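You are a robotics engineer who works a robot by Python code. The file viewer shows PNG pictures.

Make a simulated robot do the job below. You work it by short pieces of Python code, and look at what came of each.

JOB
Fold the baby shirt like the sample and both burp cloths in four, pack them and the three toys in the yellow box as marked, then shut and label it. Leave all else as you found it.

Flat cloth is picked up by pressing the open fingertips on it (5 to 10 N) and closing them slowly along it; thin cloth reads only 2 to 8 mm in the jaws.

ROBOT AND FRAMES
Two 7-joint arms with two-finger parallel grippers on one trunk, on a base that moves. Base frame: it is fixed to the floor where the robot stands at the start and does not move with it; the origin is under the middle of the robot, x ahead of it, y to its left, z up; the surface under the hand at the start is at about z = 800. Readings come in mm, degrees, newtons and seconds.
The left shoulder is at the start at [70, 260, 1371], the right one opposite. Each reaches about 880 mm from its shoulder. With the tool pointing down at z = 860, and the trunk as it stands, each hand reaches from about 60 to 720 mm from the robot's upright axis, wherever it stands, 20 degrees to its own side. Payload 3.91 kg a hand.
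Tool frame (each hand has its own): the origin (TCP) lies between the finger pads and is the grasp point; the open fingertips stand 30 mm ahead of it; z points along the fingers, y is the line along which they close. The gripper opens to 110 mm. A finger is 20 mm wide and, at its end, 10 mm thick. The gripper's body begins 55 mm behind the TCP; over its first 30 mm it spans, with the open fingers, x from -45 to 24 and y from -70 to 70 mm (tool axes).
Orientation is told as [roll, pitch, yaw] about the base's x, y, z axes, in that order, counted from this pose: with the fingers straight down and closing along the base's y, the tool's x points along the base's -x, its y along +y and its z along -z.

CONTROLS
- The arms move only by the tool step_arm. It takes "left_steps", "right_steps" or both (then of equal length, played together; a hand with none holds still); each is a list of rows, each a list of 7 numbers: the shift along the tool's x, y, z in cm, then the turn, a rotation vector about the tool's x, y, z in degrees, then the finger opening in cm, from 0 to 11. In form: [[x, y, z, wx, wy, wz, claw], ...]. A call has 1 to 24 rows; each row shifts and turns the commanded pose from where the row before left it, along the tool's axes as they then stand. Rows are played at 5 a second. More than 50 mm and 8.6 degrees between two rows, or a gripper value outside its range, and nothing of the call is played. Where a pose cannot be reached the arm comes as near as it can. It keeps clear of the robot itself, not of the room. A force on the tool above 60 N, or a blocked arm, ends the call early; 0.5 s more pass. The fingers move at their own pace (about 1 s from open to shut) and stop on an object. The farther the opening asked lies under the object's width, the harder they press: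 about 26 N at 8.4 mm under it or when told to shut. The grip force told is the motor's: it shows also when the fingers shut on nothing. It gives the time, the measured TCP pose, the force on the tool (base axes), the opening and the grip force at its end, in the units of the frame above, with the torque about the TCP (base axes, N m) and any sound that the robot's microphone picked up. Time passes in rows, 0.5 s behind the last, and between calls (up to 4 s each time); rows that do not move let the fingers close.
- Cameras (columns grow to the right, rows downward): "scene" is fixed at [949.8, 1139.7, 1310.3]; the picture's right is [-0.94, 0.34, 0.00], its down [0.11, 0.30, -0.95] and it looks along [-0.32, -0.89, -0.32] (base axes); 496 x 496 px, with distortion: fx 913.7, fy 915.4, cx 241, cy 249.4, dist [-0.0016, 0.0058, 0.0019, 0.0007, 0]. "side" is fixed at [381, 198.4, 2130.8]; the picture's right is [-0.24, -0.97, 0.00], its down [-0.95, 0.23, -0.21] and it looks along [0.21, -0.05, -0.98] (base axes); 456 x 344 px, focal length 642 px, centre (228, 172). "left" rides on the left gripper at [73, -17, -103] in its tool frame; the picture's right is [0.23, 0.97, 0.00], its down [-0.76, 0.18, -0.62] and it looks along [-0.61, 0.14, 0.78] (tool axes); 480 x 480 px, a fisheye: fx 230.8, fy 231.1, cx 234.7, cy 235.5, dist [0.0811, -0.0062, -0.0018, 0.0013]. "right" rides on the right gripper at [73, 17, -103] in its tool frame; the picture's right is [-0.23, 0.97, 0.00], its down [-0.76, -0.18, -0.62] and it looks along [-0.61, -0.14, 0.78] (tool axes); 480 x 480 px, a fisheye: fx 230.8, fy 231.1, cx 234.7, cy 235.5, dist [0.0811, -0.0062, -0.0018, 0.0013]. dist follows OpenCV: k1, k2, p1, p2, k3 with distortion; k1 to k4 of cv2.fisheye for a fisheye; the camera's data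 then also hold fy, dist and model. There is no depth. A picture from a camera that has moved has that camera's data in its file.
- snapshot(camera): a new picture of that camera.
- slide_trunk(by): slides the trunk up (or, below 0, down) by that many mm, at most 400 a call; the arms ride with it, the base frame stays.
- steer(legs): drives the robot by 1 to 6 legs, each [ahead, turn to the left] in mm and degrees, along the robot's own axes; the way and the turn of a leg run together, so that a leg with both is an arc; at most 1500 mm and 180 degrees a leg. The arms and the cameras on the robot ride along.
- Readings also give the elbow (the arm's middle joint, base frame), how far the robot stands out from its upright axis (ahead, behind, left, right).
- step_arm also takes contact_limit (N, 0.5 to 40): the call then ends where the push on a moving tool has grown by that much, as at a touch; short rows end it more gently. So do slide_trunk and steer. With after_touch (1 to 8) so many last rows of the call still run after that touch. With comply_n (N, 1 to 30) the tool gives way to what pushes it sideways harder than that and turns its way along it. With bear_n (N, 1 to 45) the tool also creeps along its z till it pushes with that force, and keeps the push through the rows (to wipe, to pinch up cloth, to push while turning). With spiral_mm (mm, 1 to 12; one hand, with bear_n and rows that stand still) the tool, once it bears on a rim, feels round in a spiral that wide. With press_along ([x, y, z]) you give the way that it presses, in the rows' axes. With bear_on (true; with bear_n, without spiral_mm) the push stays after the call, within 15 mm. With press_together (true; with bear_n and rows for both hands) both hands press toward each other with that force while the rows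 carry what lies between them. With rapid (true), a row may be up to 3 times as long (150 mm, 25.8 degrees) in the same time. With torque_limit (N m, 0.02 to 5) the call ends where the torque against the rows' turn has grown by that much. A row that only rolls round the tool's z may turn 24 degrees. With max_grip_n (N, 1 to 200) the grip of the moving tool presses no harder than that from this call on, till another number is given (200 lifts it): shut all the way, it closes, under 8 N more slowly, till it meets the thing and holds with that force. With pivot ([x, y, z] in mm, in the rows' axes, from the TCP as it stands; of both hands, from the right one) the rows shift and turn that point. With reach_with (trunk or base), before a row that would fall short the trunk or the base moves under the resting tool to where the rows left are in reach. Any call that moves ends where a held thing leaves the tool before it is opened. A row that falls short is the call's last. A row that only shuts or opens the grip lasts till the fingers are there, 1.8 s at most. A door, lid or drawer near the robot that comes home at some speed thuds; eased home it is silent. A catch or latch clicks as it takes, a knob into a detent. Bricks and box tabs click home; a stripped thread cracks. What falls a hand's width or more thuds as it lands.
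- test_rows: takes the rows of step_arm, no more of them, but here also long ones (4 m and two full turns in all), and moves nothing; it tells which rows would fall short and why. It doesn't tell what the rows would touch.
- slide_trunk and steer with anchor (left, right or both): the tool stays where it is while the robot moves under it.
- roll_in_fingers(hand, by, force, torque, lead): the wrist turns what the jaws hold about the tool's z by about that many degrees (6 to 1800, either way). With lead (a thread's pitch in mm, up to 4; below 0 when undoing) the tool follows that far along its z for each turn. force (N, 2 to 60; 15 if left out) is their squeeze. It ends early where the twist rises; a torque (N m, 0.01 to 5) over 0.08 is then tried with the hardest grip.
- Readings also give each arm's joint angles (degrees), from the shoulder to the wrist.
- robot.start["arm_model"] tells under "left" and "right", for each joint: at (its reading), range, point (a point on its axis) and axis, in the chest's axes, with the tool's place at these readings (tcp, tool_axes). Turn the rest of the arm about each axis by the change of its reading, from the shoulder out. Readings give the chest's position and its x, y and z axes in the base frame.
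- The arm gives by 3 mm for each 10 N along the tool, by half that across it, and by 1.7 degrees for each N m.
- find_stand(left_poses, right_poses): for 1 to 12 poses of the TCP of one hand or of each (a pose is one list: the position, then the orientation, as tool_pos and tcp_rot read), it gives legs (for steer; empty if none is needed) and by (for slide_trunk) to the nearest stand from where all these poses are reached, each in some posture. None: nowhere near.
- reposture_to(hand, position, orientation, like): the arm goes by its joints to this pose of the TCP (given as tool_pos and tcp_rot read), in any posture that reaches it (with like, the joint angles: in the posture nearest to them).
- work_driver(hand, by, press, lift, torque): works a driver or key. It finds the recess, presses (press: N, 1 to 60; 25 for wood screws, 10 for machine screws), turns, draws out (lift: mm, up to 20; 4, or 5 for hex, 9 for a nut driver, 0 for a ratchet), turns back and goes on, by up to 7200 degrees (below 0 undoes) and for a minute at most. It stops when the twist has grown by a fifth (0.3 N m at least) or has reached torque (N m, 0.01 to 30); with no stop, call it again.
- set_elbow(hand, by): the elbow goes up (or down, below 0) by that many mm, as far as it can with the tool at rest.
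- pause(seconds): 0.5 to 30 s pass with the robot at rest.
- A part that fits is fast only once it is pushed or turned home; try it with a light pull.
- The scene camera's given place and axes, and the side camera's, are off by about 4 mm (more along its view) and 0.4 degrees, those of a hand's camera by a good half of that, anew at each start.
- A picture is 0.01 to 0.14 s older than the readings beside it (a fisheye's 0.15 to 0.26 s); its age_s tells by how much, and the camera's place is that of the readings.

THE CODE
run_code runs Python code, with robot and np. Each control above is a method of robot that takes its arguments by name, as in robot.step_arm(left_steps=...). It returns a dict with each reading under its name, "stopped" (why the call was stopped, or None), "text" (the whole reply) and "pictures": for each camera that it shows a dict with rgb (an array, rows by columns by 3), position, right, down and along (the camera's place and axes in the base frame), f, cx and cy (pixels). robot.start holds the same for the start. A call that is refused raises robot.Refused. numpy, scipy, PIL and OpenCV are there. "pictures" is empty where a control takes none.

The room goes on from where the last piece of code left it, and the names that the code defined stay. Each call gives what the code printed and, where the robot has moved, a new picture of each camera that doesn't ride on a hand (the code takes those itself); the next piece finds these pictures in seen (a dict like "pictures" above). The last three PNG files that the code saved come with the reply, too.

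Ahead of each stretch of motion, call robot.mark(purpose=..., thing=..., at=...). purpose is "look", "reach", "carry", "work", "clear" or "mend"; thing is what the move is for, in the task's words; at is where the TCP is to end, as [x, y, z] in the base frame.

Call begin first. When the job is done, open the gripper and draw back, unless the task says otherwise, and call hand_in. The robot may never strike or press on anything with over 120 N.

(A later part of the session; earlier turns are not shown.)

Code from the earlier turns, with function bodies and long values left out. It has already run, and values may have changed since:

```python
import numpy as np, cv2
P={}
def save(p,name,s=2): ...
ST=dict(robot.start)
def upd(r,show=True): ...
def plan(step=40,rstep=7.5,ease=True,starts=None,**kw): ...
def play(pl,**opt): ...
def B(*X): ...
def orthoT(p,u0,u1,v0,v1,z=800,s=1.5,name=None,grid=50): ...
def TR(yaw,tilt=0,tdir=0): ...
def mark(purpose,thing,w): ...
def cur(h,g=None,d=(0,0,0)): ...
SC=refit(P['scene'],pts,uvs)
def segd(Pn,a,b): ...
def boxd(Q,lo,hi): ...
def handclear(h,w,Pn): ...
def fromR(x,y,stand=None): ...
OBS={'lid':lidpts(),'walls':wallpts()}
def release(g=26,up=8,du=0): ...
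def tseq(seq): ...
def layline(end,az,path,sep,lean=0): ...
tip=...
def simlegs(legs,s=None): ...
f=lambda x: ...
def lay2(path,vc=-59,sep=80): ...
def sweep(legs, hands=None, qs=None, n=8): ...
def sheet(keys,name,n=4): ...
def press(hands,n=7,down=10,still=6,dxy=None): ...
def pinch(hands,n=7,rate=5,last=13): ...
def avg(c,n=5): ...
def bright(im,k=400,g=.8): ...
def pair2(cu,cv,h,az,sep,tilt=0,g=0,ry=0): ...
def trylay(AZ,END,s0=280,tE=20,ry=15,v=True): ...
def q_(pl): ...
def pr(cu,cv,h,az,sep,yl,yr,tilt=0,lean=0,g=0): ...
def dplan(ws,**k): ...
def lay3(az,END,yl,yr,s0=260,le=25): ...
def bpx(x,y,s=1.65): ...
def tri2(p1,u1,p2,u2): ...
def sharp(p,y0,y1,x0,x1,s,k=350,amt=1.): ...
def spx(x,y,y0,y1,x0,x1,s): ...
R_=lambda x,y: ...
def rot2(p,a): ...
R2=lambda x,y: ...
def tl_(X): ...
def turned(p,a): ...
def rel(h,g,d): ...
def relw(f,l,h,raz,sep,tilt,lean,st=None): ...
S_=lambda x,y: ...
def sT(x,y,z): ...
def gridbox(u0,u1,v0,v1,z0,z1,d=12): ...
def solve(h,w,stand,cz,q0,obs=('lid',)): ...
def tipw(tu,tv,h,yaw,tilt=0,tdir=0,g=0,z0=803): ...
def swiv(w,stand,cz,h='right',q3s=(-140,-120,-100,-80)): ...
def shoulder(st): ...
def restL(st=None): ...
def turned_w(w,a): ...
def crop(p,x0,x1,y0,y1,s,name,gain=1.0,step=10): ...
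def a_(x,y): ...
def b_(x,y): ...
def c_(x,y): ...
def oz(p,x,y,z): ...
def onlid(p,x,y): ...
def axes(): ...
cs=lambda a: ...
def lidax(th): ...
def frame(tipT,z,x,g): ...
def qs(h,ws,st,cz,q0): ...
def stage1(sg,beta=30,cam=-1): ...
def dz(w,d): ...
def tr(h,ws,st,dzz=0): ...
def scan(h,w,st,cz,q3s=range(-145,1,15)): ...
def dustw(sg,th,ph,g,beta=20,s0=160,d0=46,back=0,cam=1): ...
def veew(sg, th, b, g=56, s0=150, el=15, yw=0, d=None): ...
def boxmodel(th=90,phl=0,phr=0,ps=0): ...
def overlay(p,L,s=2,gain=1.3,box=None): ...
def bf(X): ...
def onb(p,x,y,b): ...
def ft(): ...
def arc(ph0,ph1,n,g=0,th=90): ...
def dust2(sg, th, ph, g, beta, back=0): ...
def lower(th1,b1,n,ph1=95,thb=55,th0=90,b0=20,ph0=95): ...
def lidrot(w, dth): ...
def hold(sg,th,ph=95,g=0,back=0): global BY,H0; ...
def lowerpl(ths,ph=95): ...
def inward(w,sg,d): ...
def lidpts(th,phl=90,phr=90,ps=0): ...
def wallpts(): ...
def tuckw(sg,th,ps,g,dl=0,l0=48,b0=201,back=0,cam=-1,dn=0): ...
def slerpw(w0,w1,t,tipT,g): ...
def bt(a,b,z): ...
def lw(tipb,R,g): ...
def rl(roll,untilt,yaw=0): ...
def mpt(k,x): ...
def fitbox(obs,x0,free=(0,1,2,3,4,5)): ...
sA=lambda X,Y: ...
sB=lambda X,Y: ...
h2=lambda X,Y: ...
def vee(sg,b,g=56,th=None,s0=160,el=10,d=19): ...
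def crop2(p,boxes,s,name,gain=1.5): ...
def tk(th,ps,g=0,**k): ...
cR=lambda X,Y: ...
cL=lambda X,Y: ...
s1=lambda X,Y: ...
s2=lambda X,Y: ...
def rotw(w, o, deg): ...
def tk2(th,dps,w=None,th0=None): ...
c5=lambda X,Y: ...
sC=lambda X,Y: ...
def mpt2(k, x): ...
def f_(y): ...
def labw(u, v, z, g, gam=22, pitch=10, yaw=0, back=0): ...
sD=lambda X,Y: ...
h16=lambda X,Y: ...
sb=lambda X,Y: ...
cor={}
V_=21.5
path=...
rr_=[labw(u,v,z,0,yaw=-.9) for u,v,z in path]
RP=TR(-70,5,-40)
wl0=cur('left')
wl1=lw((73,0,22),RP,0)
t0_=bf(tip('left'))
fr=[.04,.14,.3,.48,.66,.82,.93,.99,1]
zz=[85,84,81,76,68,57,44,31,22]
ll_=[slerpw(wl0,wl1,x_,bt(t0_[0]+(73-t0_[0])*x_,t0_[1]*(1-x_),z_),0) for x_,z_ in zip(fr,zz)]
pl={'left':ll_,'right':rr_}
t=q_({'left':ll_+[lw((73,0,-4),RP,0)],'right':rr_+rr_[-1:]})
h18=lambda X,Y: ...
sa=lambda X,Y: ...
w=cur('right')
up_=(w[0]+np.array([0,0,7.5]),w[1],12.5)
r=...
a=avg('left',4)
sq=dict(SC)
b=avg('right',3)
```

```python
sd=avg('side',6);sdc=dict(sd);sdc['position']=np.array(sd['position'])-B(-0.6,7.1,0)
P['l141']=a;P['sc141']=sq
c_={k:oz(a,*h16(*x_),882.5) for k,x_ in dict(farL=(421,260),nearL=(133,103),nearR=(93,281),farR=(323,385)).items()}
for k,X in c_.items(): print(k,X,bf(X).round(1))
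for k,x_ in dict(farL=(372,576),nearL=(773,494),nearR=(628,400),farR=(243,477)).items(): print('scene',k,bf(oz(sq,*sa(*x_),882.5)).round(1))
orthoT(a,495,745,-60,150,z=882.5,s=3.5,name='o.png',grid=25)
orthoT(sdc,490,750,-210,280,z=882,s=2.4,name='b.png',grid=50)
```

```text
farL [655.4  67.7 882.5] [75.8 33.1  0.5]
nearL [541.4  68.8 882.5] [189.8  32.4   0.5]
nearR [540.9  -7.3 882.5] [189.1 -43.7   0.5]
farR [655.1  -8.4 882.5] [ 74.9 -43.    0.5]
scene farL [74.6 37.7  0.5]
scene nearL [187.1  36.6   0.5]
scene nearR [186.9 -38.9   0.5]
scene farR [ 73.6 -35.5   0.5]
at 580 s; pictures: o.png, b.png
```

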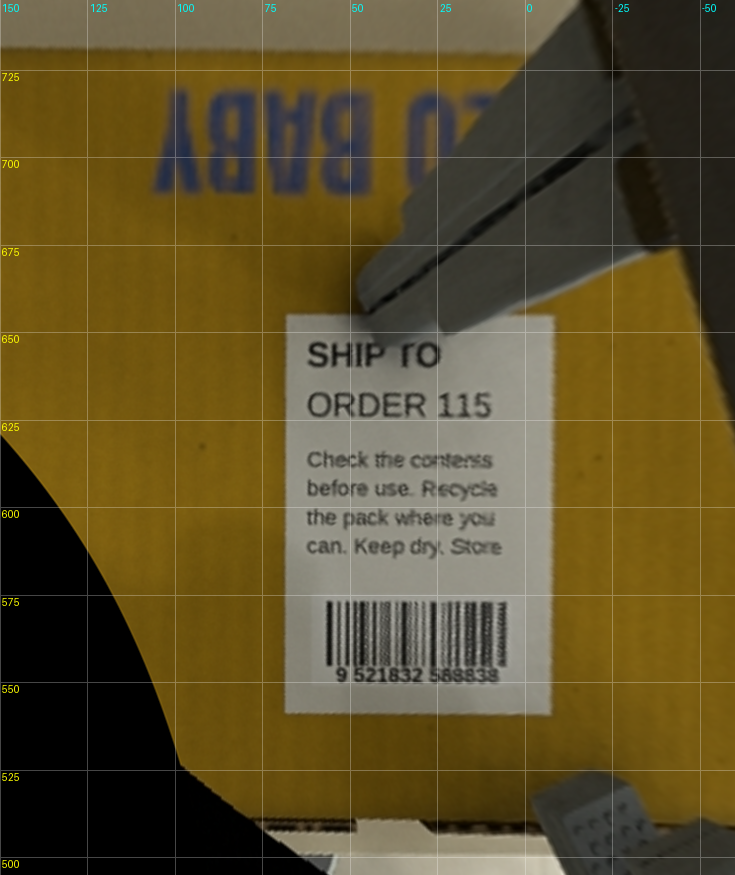

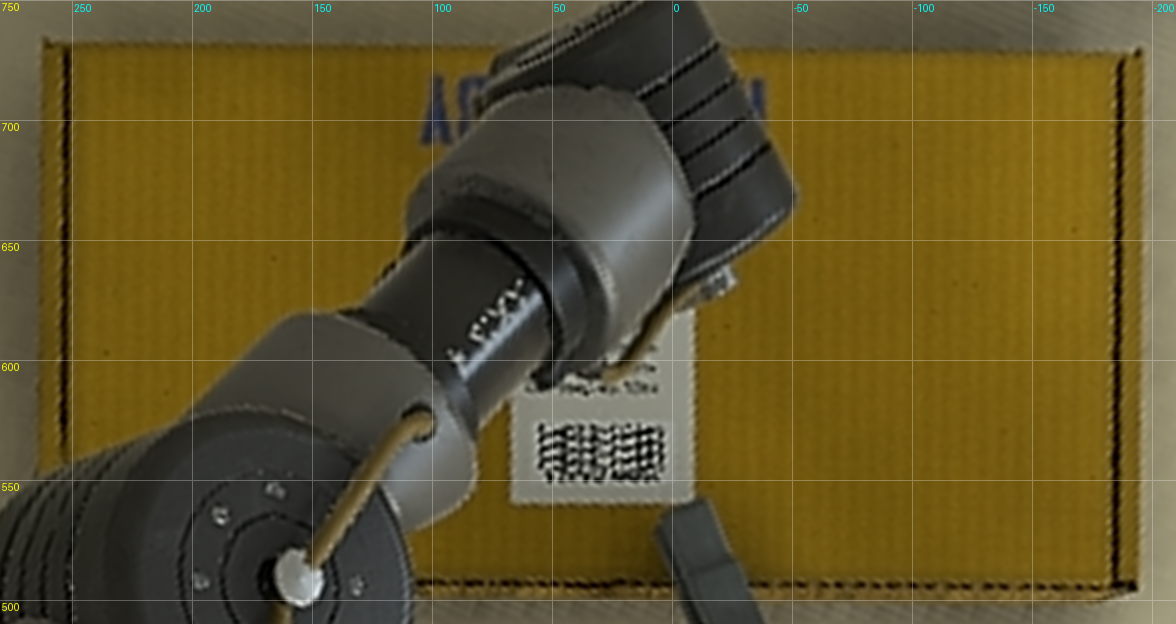

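```python
RP2=TR(-70,1.5,-40)
restR=labw(440,-190,985,70,gam=15,pitch=25)
wl=[lw((78,1,9),RP,0),lw((90,-4,9),RP2,0),lw((95,-5,3),RP2,0)]
plr=plan(right=[labw(490,-25,930,25,yaw=-.9),restR],left=wl);t=q_(plr);print(len(plr['left']),t)
print([round(min(handclear('right',w,OBS['lid']).values())) for w in plr['right']])
def dab(n=6,F=10):
    r=robot.step_arm(left_steps=[[0,0,0,0,0,0,0]]*n,bear_n=F);upd(r,False);print('dab',r['stopped'],ST['left_force'],bf(tip('left')).round(1),[l for l in r['text'].split('\n') if 'sound' in l.lower()]);return r
if 'every row' in t:
    mark('work','label',lw((95,-5,0),RP2,0))
    r=play(plr)
    if not r['stopped']: r=dab(7)
a=avg('left',3);save(a,'left.png',1.6)
```

```text
7 every row is in reach
[8, 28, 45, 61, 77, 92, 100]
t 582.2 stopped: None base [31.2, 27.5, 6.3] chest [31.7, 30.3, 1387.0]
  left [622.5, 126.3, 915.1] [0.8, -1.3, -61.6] F [0.3, 0.7, -0.1] gap 0.2 0.1 q [77, -10, -124, 41, -58, 13, 82] el [435.0, 242.0, 1288.0]
  right [438.5, -133.2, 998.2] [-65.7, -6.3, 112.2] F [-1.3, -0.5, 1.4] gap 70.0 0.0 q [-10, 43, -53, 131, 37, -34, -69] el [125.0, -462.0, 1094.0]
  > left joints allow a turn about the tool's z of: [270.0, -210.0]
  > right joints allow a turn about the tool's z of: [240.0, -100.0]
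dab None [-1.6, 0.9, 10.5] [95.1 -5.2 -2.2] []
at 584 s; pictures: scene, side, left.png
```

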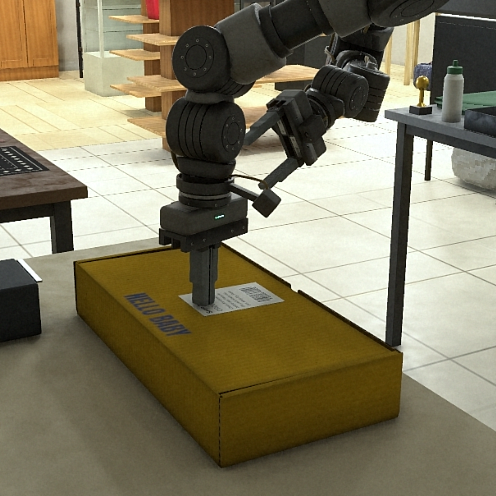

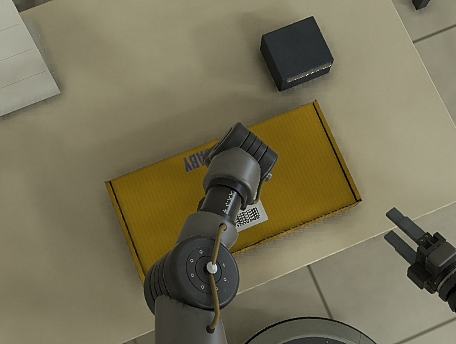

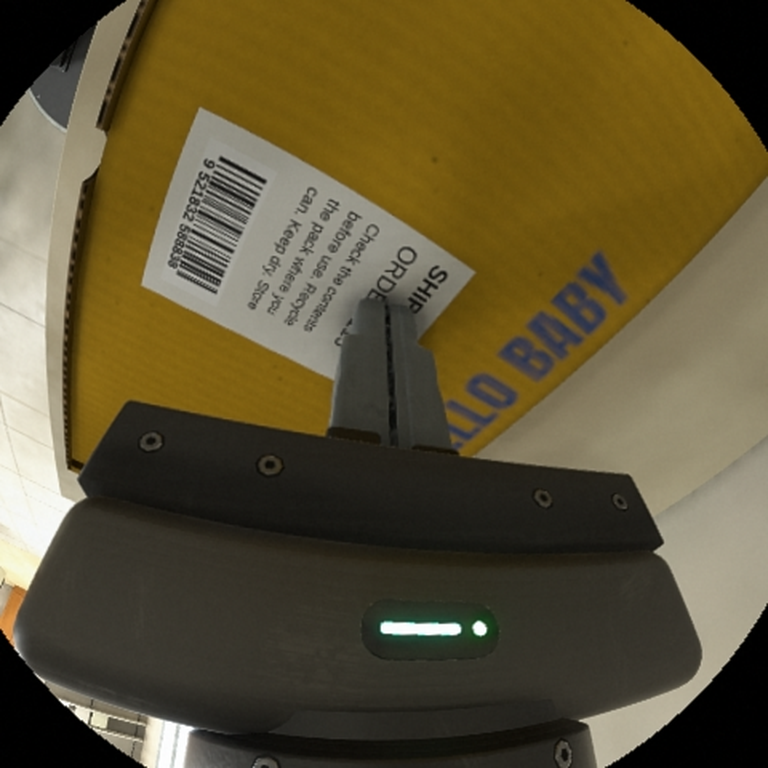

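```python
for a0,a1 in((95,132),(132,170)):
    z0=bf(tip('left'))[2]
    mark('work','label',lw((a1,-5,-3),RP2,0))
    r=play({'left':[lw((a0+2,-5,z0+9),RP2,0),lw(((a0+a1)/2,-5,z0+12),RP2,0),lw((a1-1,-5,z0+9),RP2,0),lw((a1,-5,z0+4),RP2,0)]})
    print(bf(tip('left')).round(1))
    if r['stopped']: break
    r=dab(7)
a=avg('left',3);save(a,'left.png',1.6)
```

```text
t 584.9 stopped: None base [31.2, 27.5, 6.3] chest [32.2, 29.6, 1387.1]
  left [586.7, 120.7, 909.3] [0.7, -1.5, -61.1] F [0.7, 0.3, 0.3] gap 0.4 0.2 q [77, -5, -118, 56, -59, 3, 88] el [438.0, 275.0, 1289.0]
  right [439.7, -133.5, 997.5] [-65.8, -6.3, 112.2] F [-1.1, -0.8, 1.0] gap 70.0 0.0 q [-10, 43, -53, 131, 37, -34, -69] el [126.0, -461.0, 1093.0]
  > left joints allow a turn about the tool's z of: [280.0, -180.0]
[131.7  -5.6  -2.7]
dab None [-1.0, 1.2, 11.9] [132.2  -5.2  -2.9] []
t 587.7 stopped: None base [31.2, 27.5, 6.3] chest [32.0, 29.8, 1387.1]
  left [549.5, 116.5, 908.6] [0.6, -1.4, -61.5] F [0.5, 0.3, 0.0] gap 0.2 0.0 q [77, -2, -116, 67, -60, -4, 94] el [439.0, 297.0, 1288.0]
  right [439.5, -133.3, 997.6] [-65.8, -6.3, 112.2] F [-1.3, -0.9, 1.5] gap 70.0 0.0 q [-10, 43, -53, 131, 37, -34, -69] el [126.0, -461.0, 1093.0]
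  > left joints allow a turn about the tool's z of: [280.0, -100.0]
[169.2  -4.7  -3.4]
dab None [-0.5, 1.7, 9.5] [169.4  -4.8  -3.7] []
at 589 s; pictures: scene, side, left.png
```

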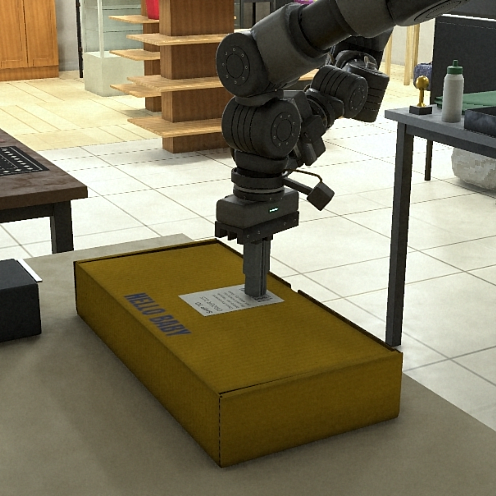

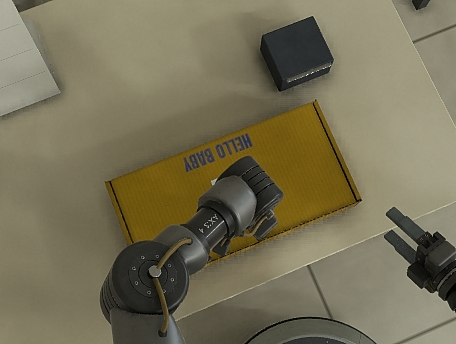

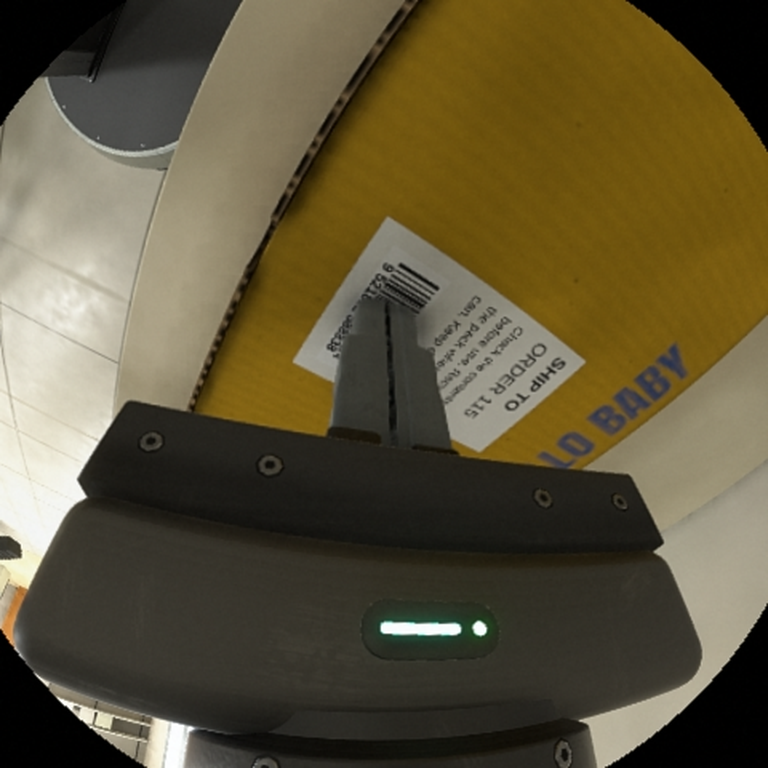

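```python
endL=tipw(430,380,190,-60,0,0,70)
pl=plan(left=[lw((170,0,30),RP2,5),lw((195,110,95),TR(-66,0,0),40),endL]);t=q_(pl);print(t)
if 'every row' in t:
    mark('clear','yellow box',endL)
    r=play(pl)
sd=avg('side',8);sq=dict(SC);sq['rgb']=avg('scene',8)['rgb'];sdc=dict(sd);sdc['position']=np.array(sd['position'])-B(-0.6,7.1,0)
P['s143']=sd;P['sc143']=sq
orthoT(sdc,470,930,-300,300,z=880,s=2,name='o.png',grid=50)
crop(sq,0,430,200,480,3,'a.png',1.6,20)
s0_=robot.start['pictures']['side'];save(np.hstack([s0_['rgb'],sd['rgb']]),'b.png',1.5)
```

```text
every row is in reach
t 592.2 stopped: None base [31.2, 27.5, 6.3] chest [31.6, 30.3, 1386.5]
  left [366.4, 440.9, 1016.3] [-0.2, -0.2, -51.3] F [0.4, 0.3, -0.1] gap 68.4 0.0 q [90, 59, -116, 124, -68, -14, 95] el [257.0, 628.0, 1374.0]
  right [439.2, -133.0, 997.8] [-65.8, -6.2, 112.2] F [-1.3, -0.8, 1.5] gap 70.0 0.0 q [-10, 43, -53, 131, 37, -34, -69] el [126.0, -461.0, 1093.0]
  > left joints allow a turn about the tool's z of: [260.0, -70.0]
at 592 s; pictures: scene, side, o.png, a.png, b.png
```

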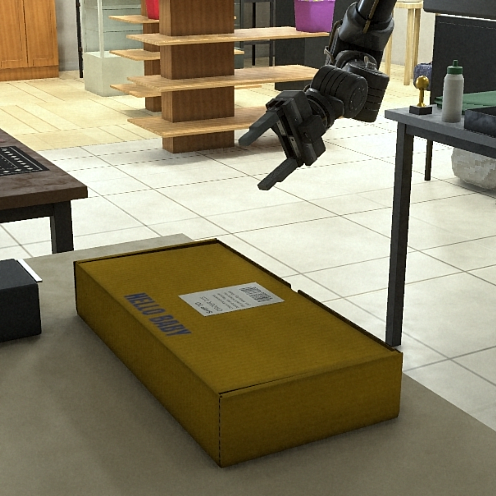

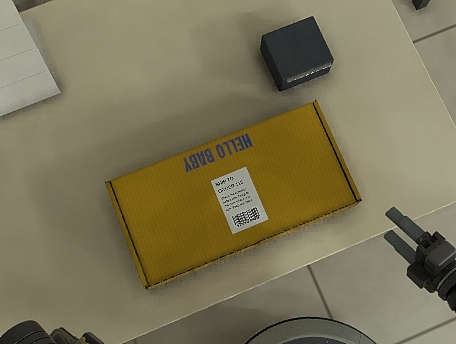

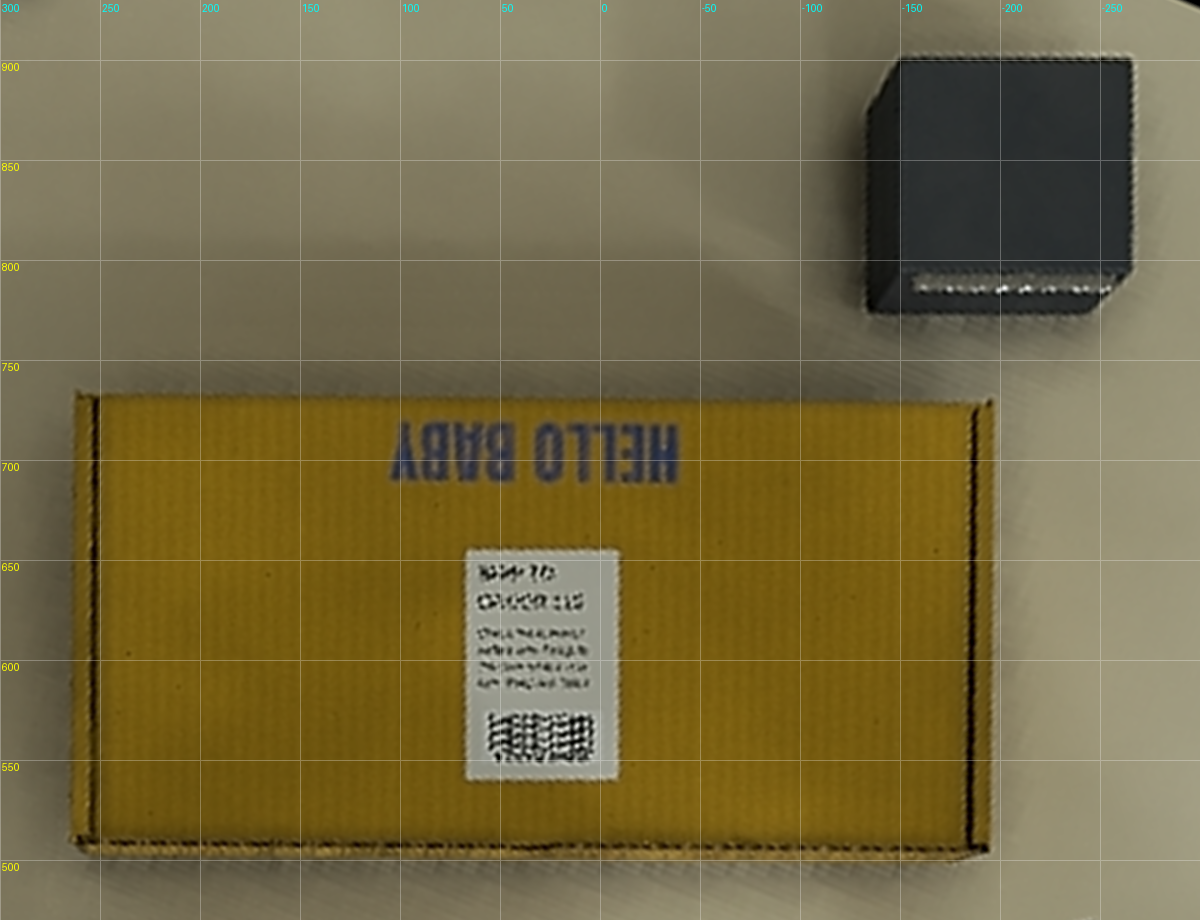

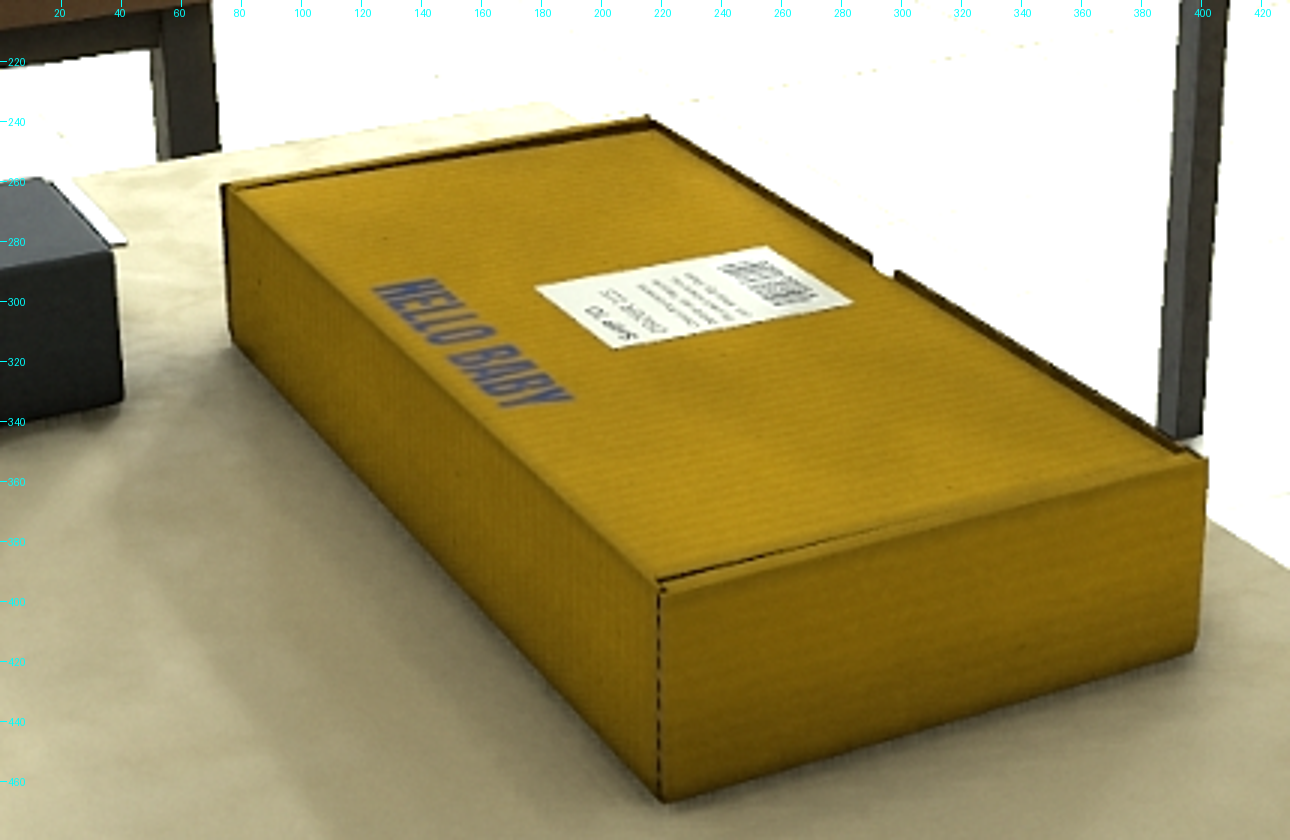

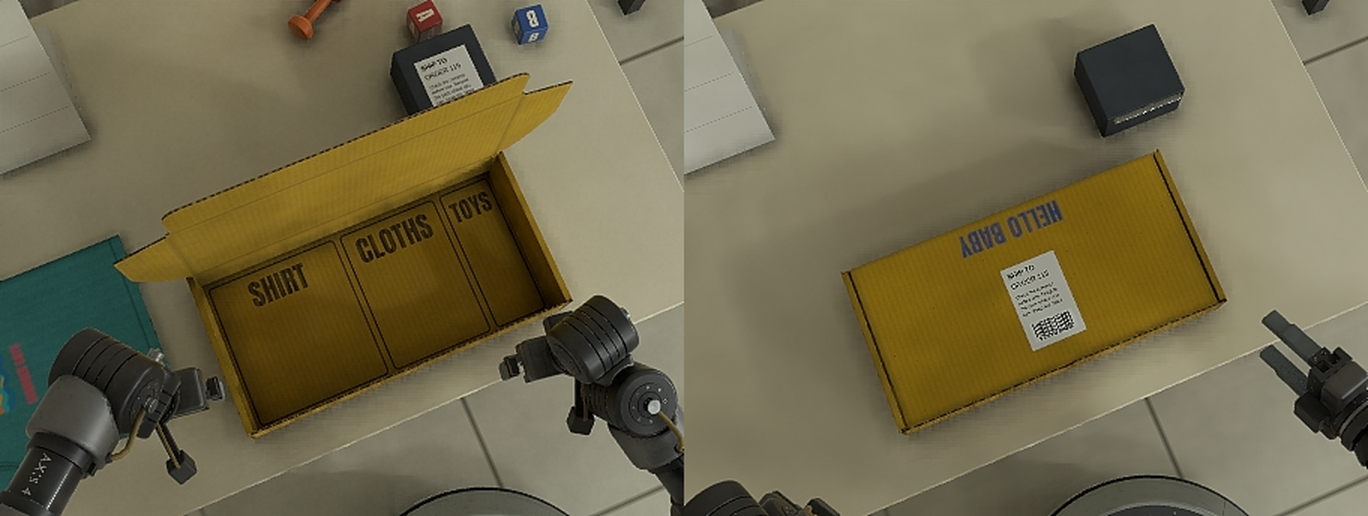

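Request:
hand_in()

```text
Handed in.
```

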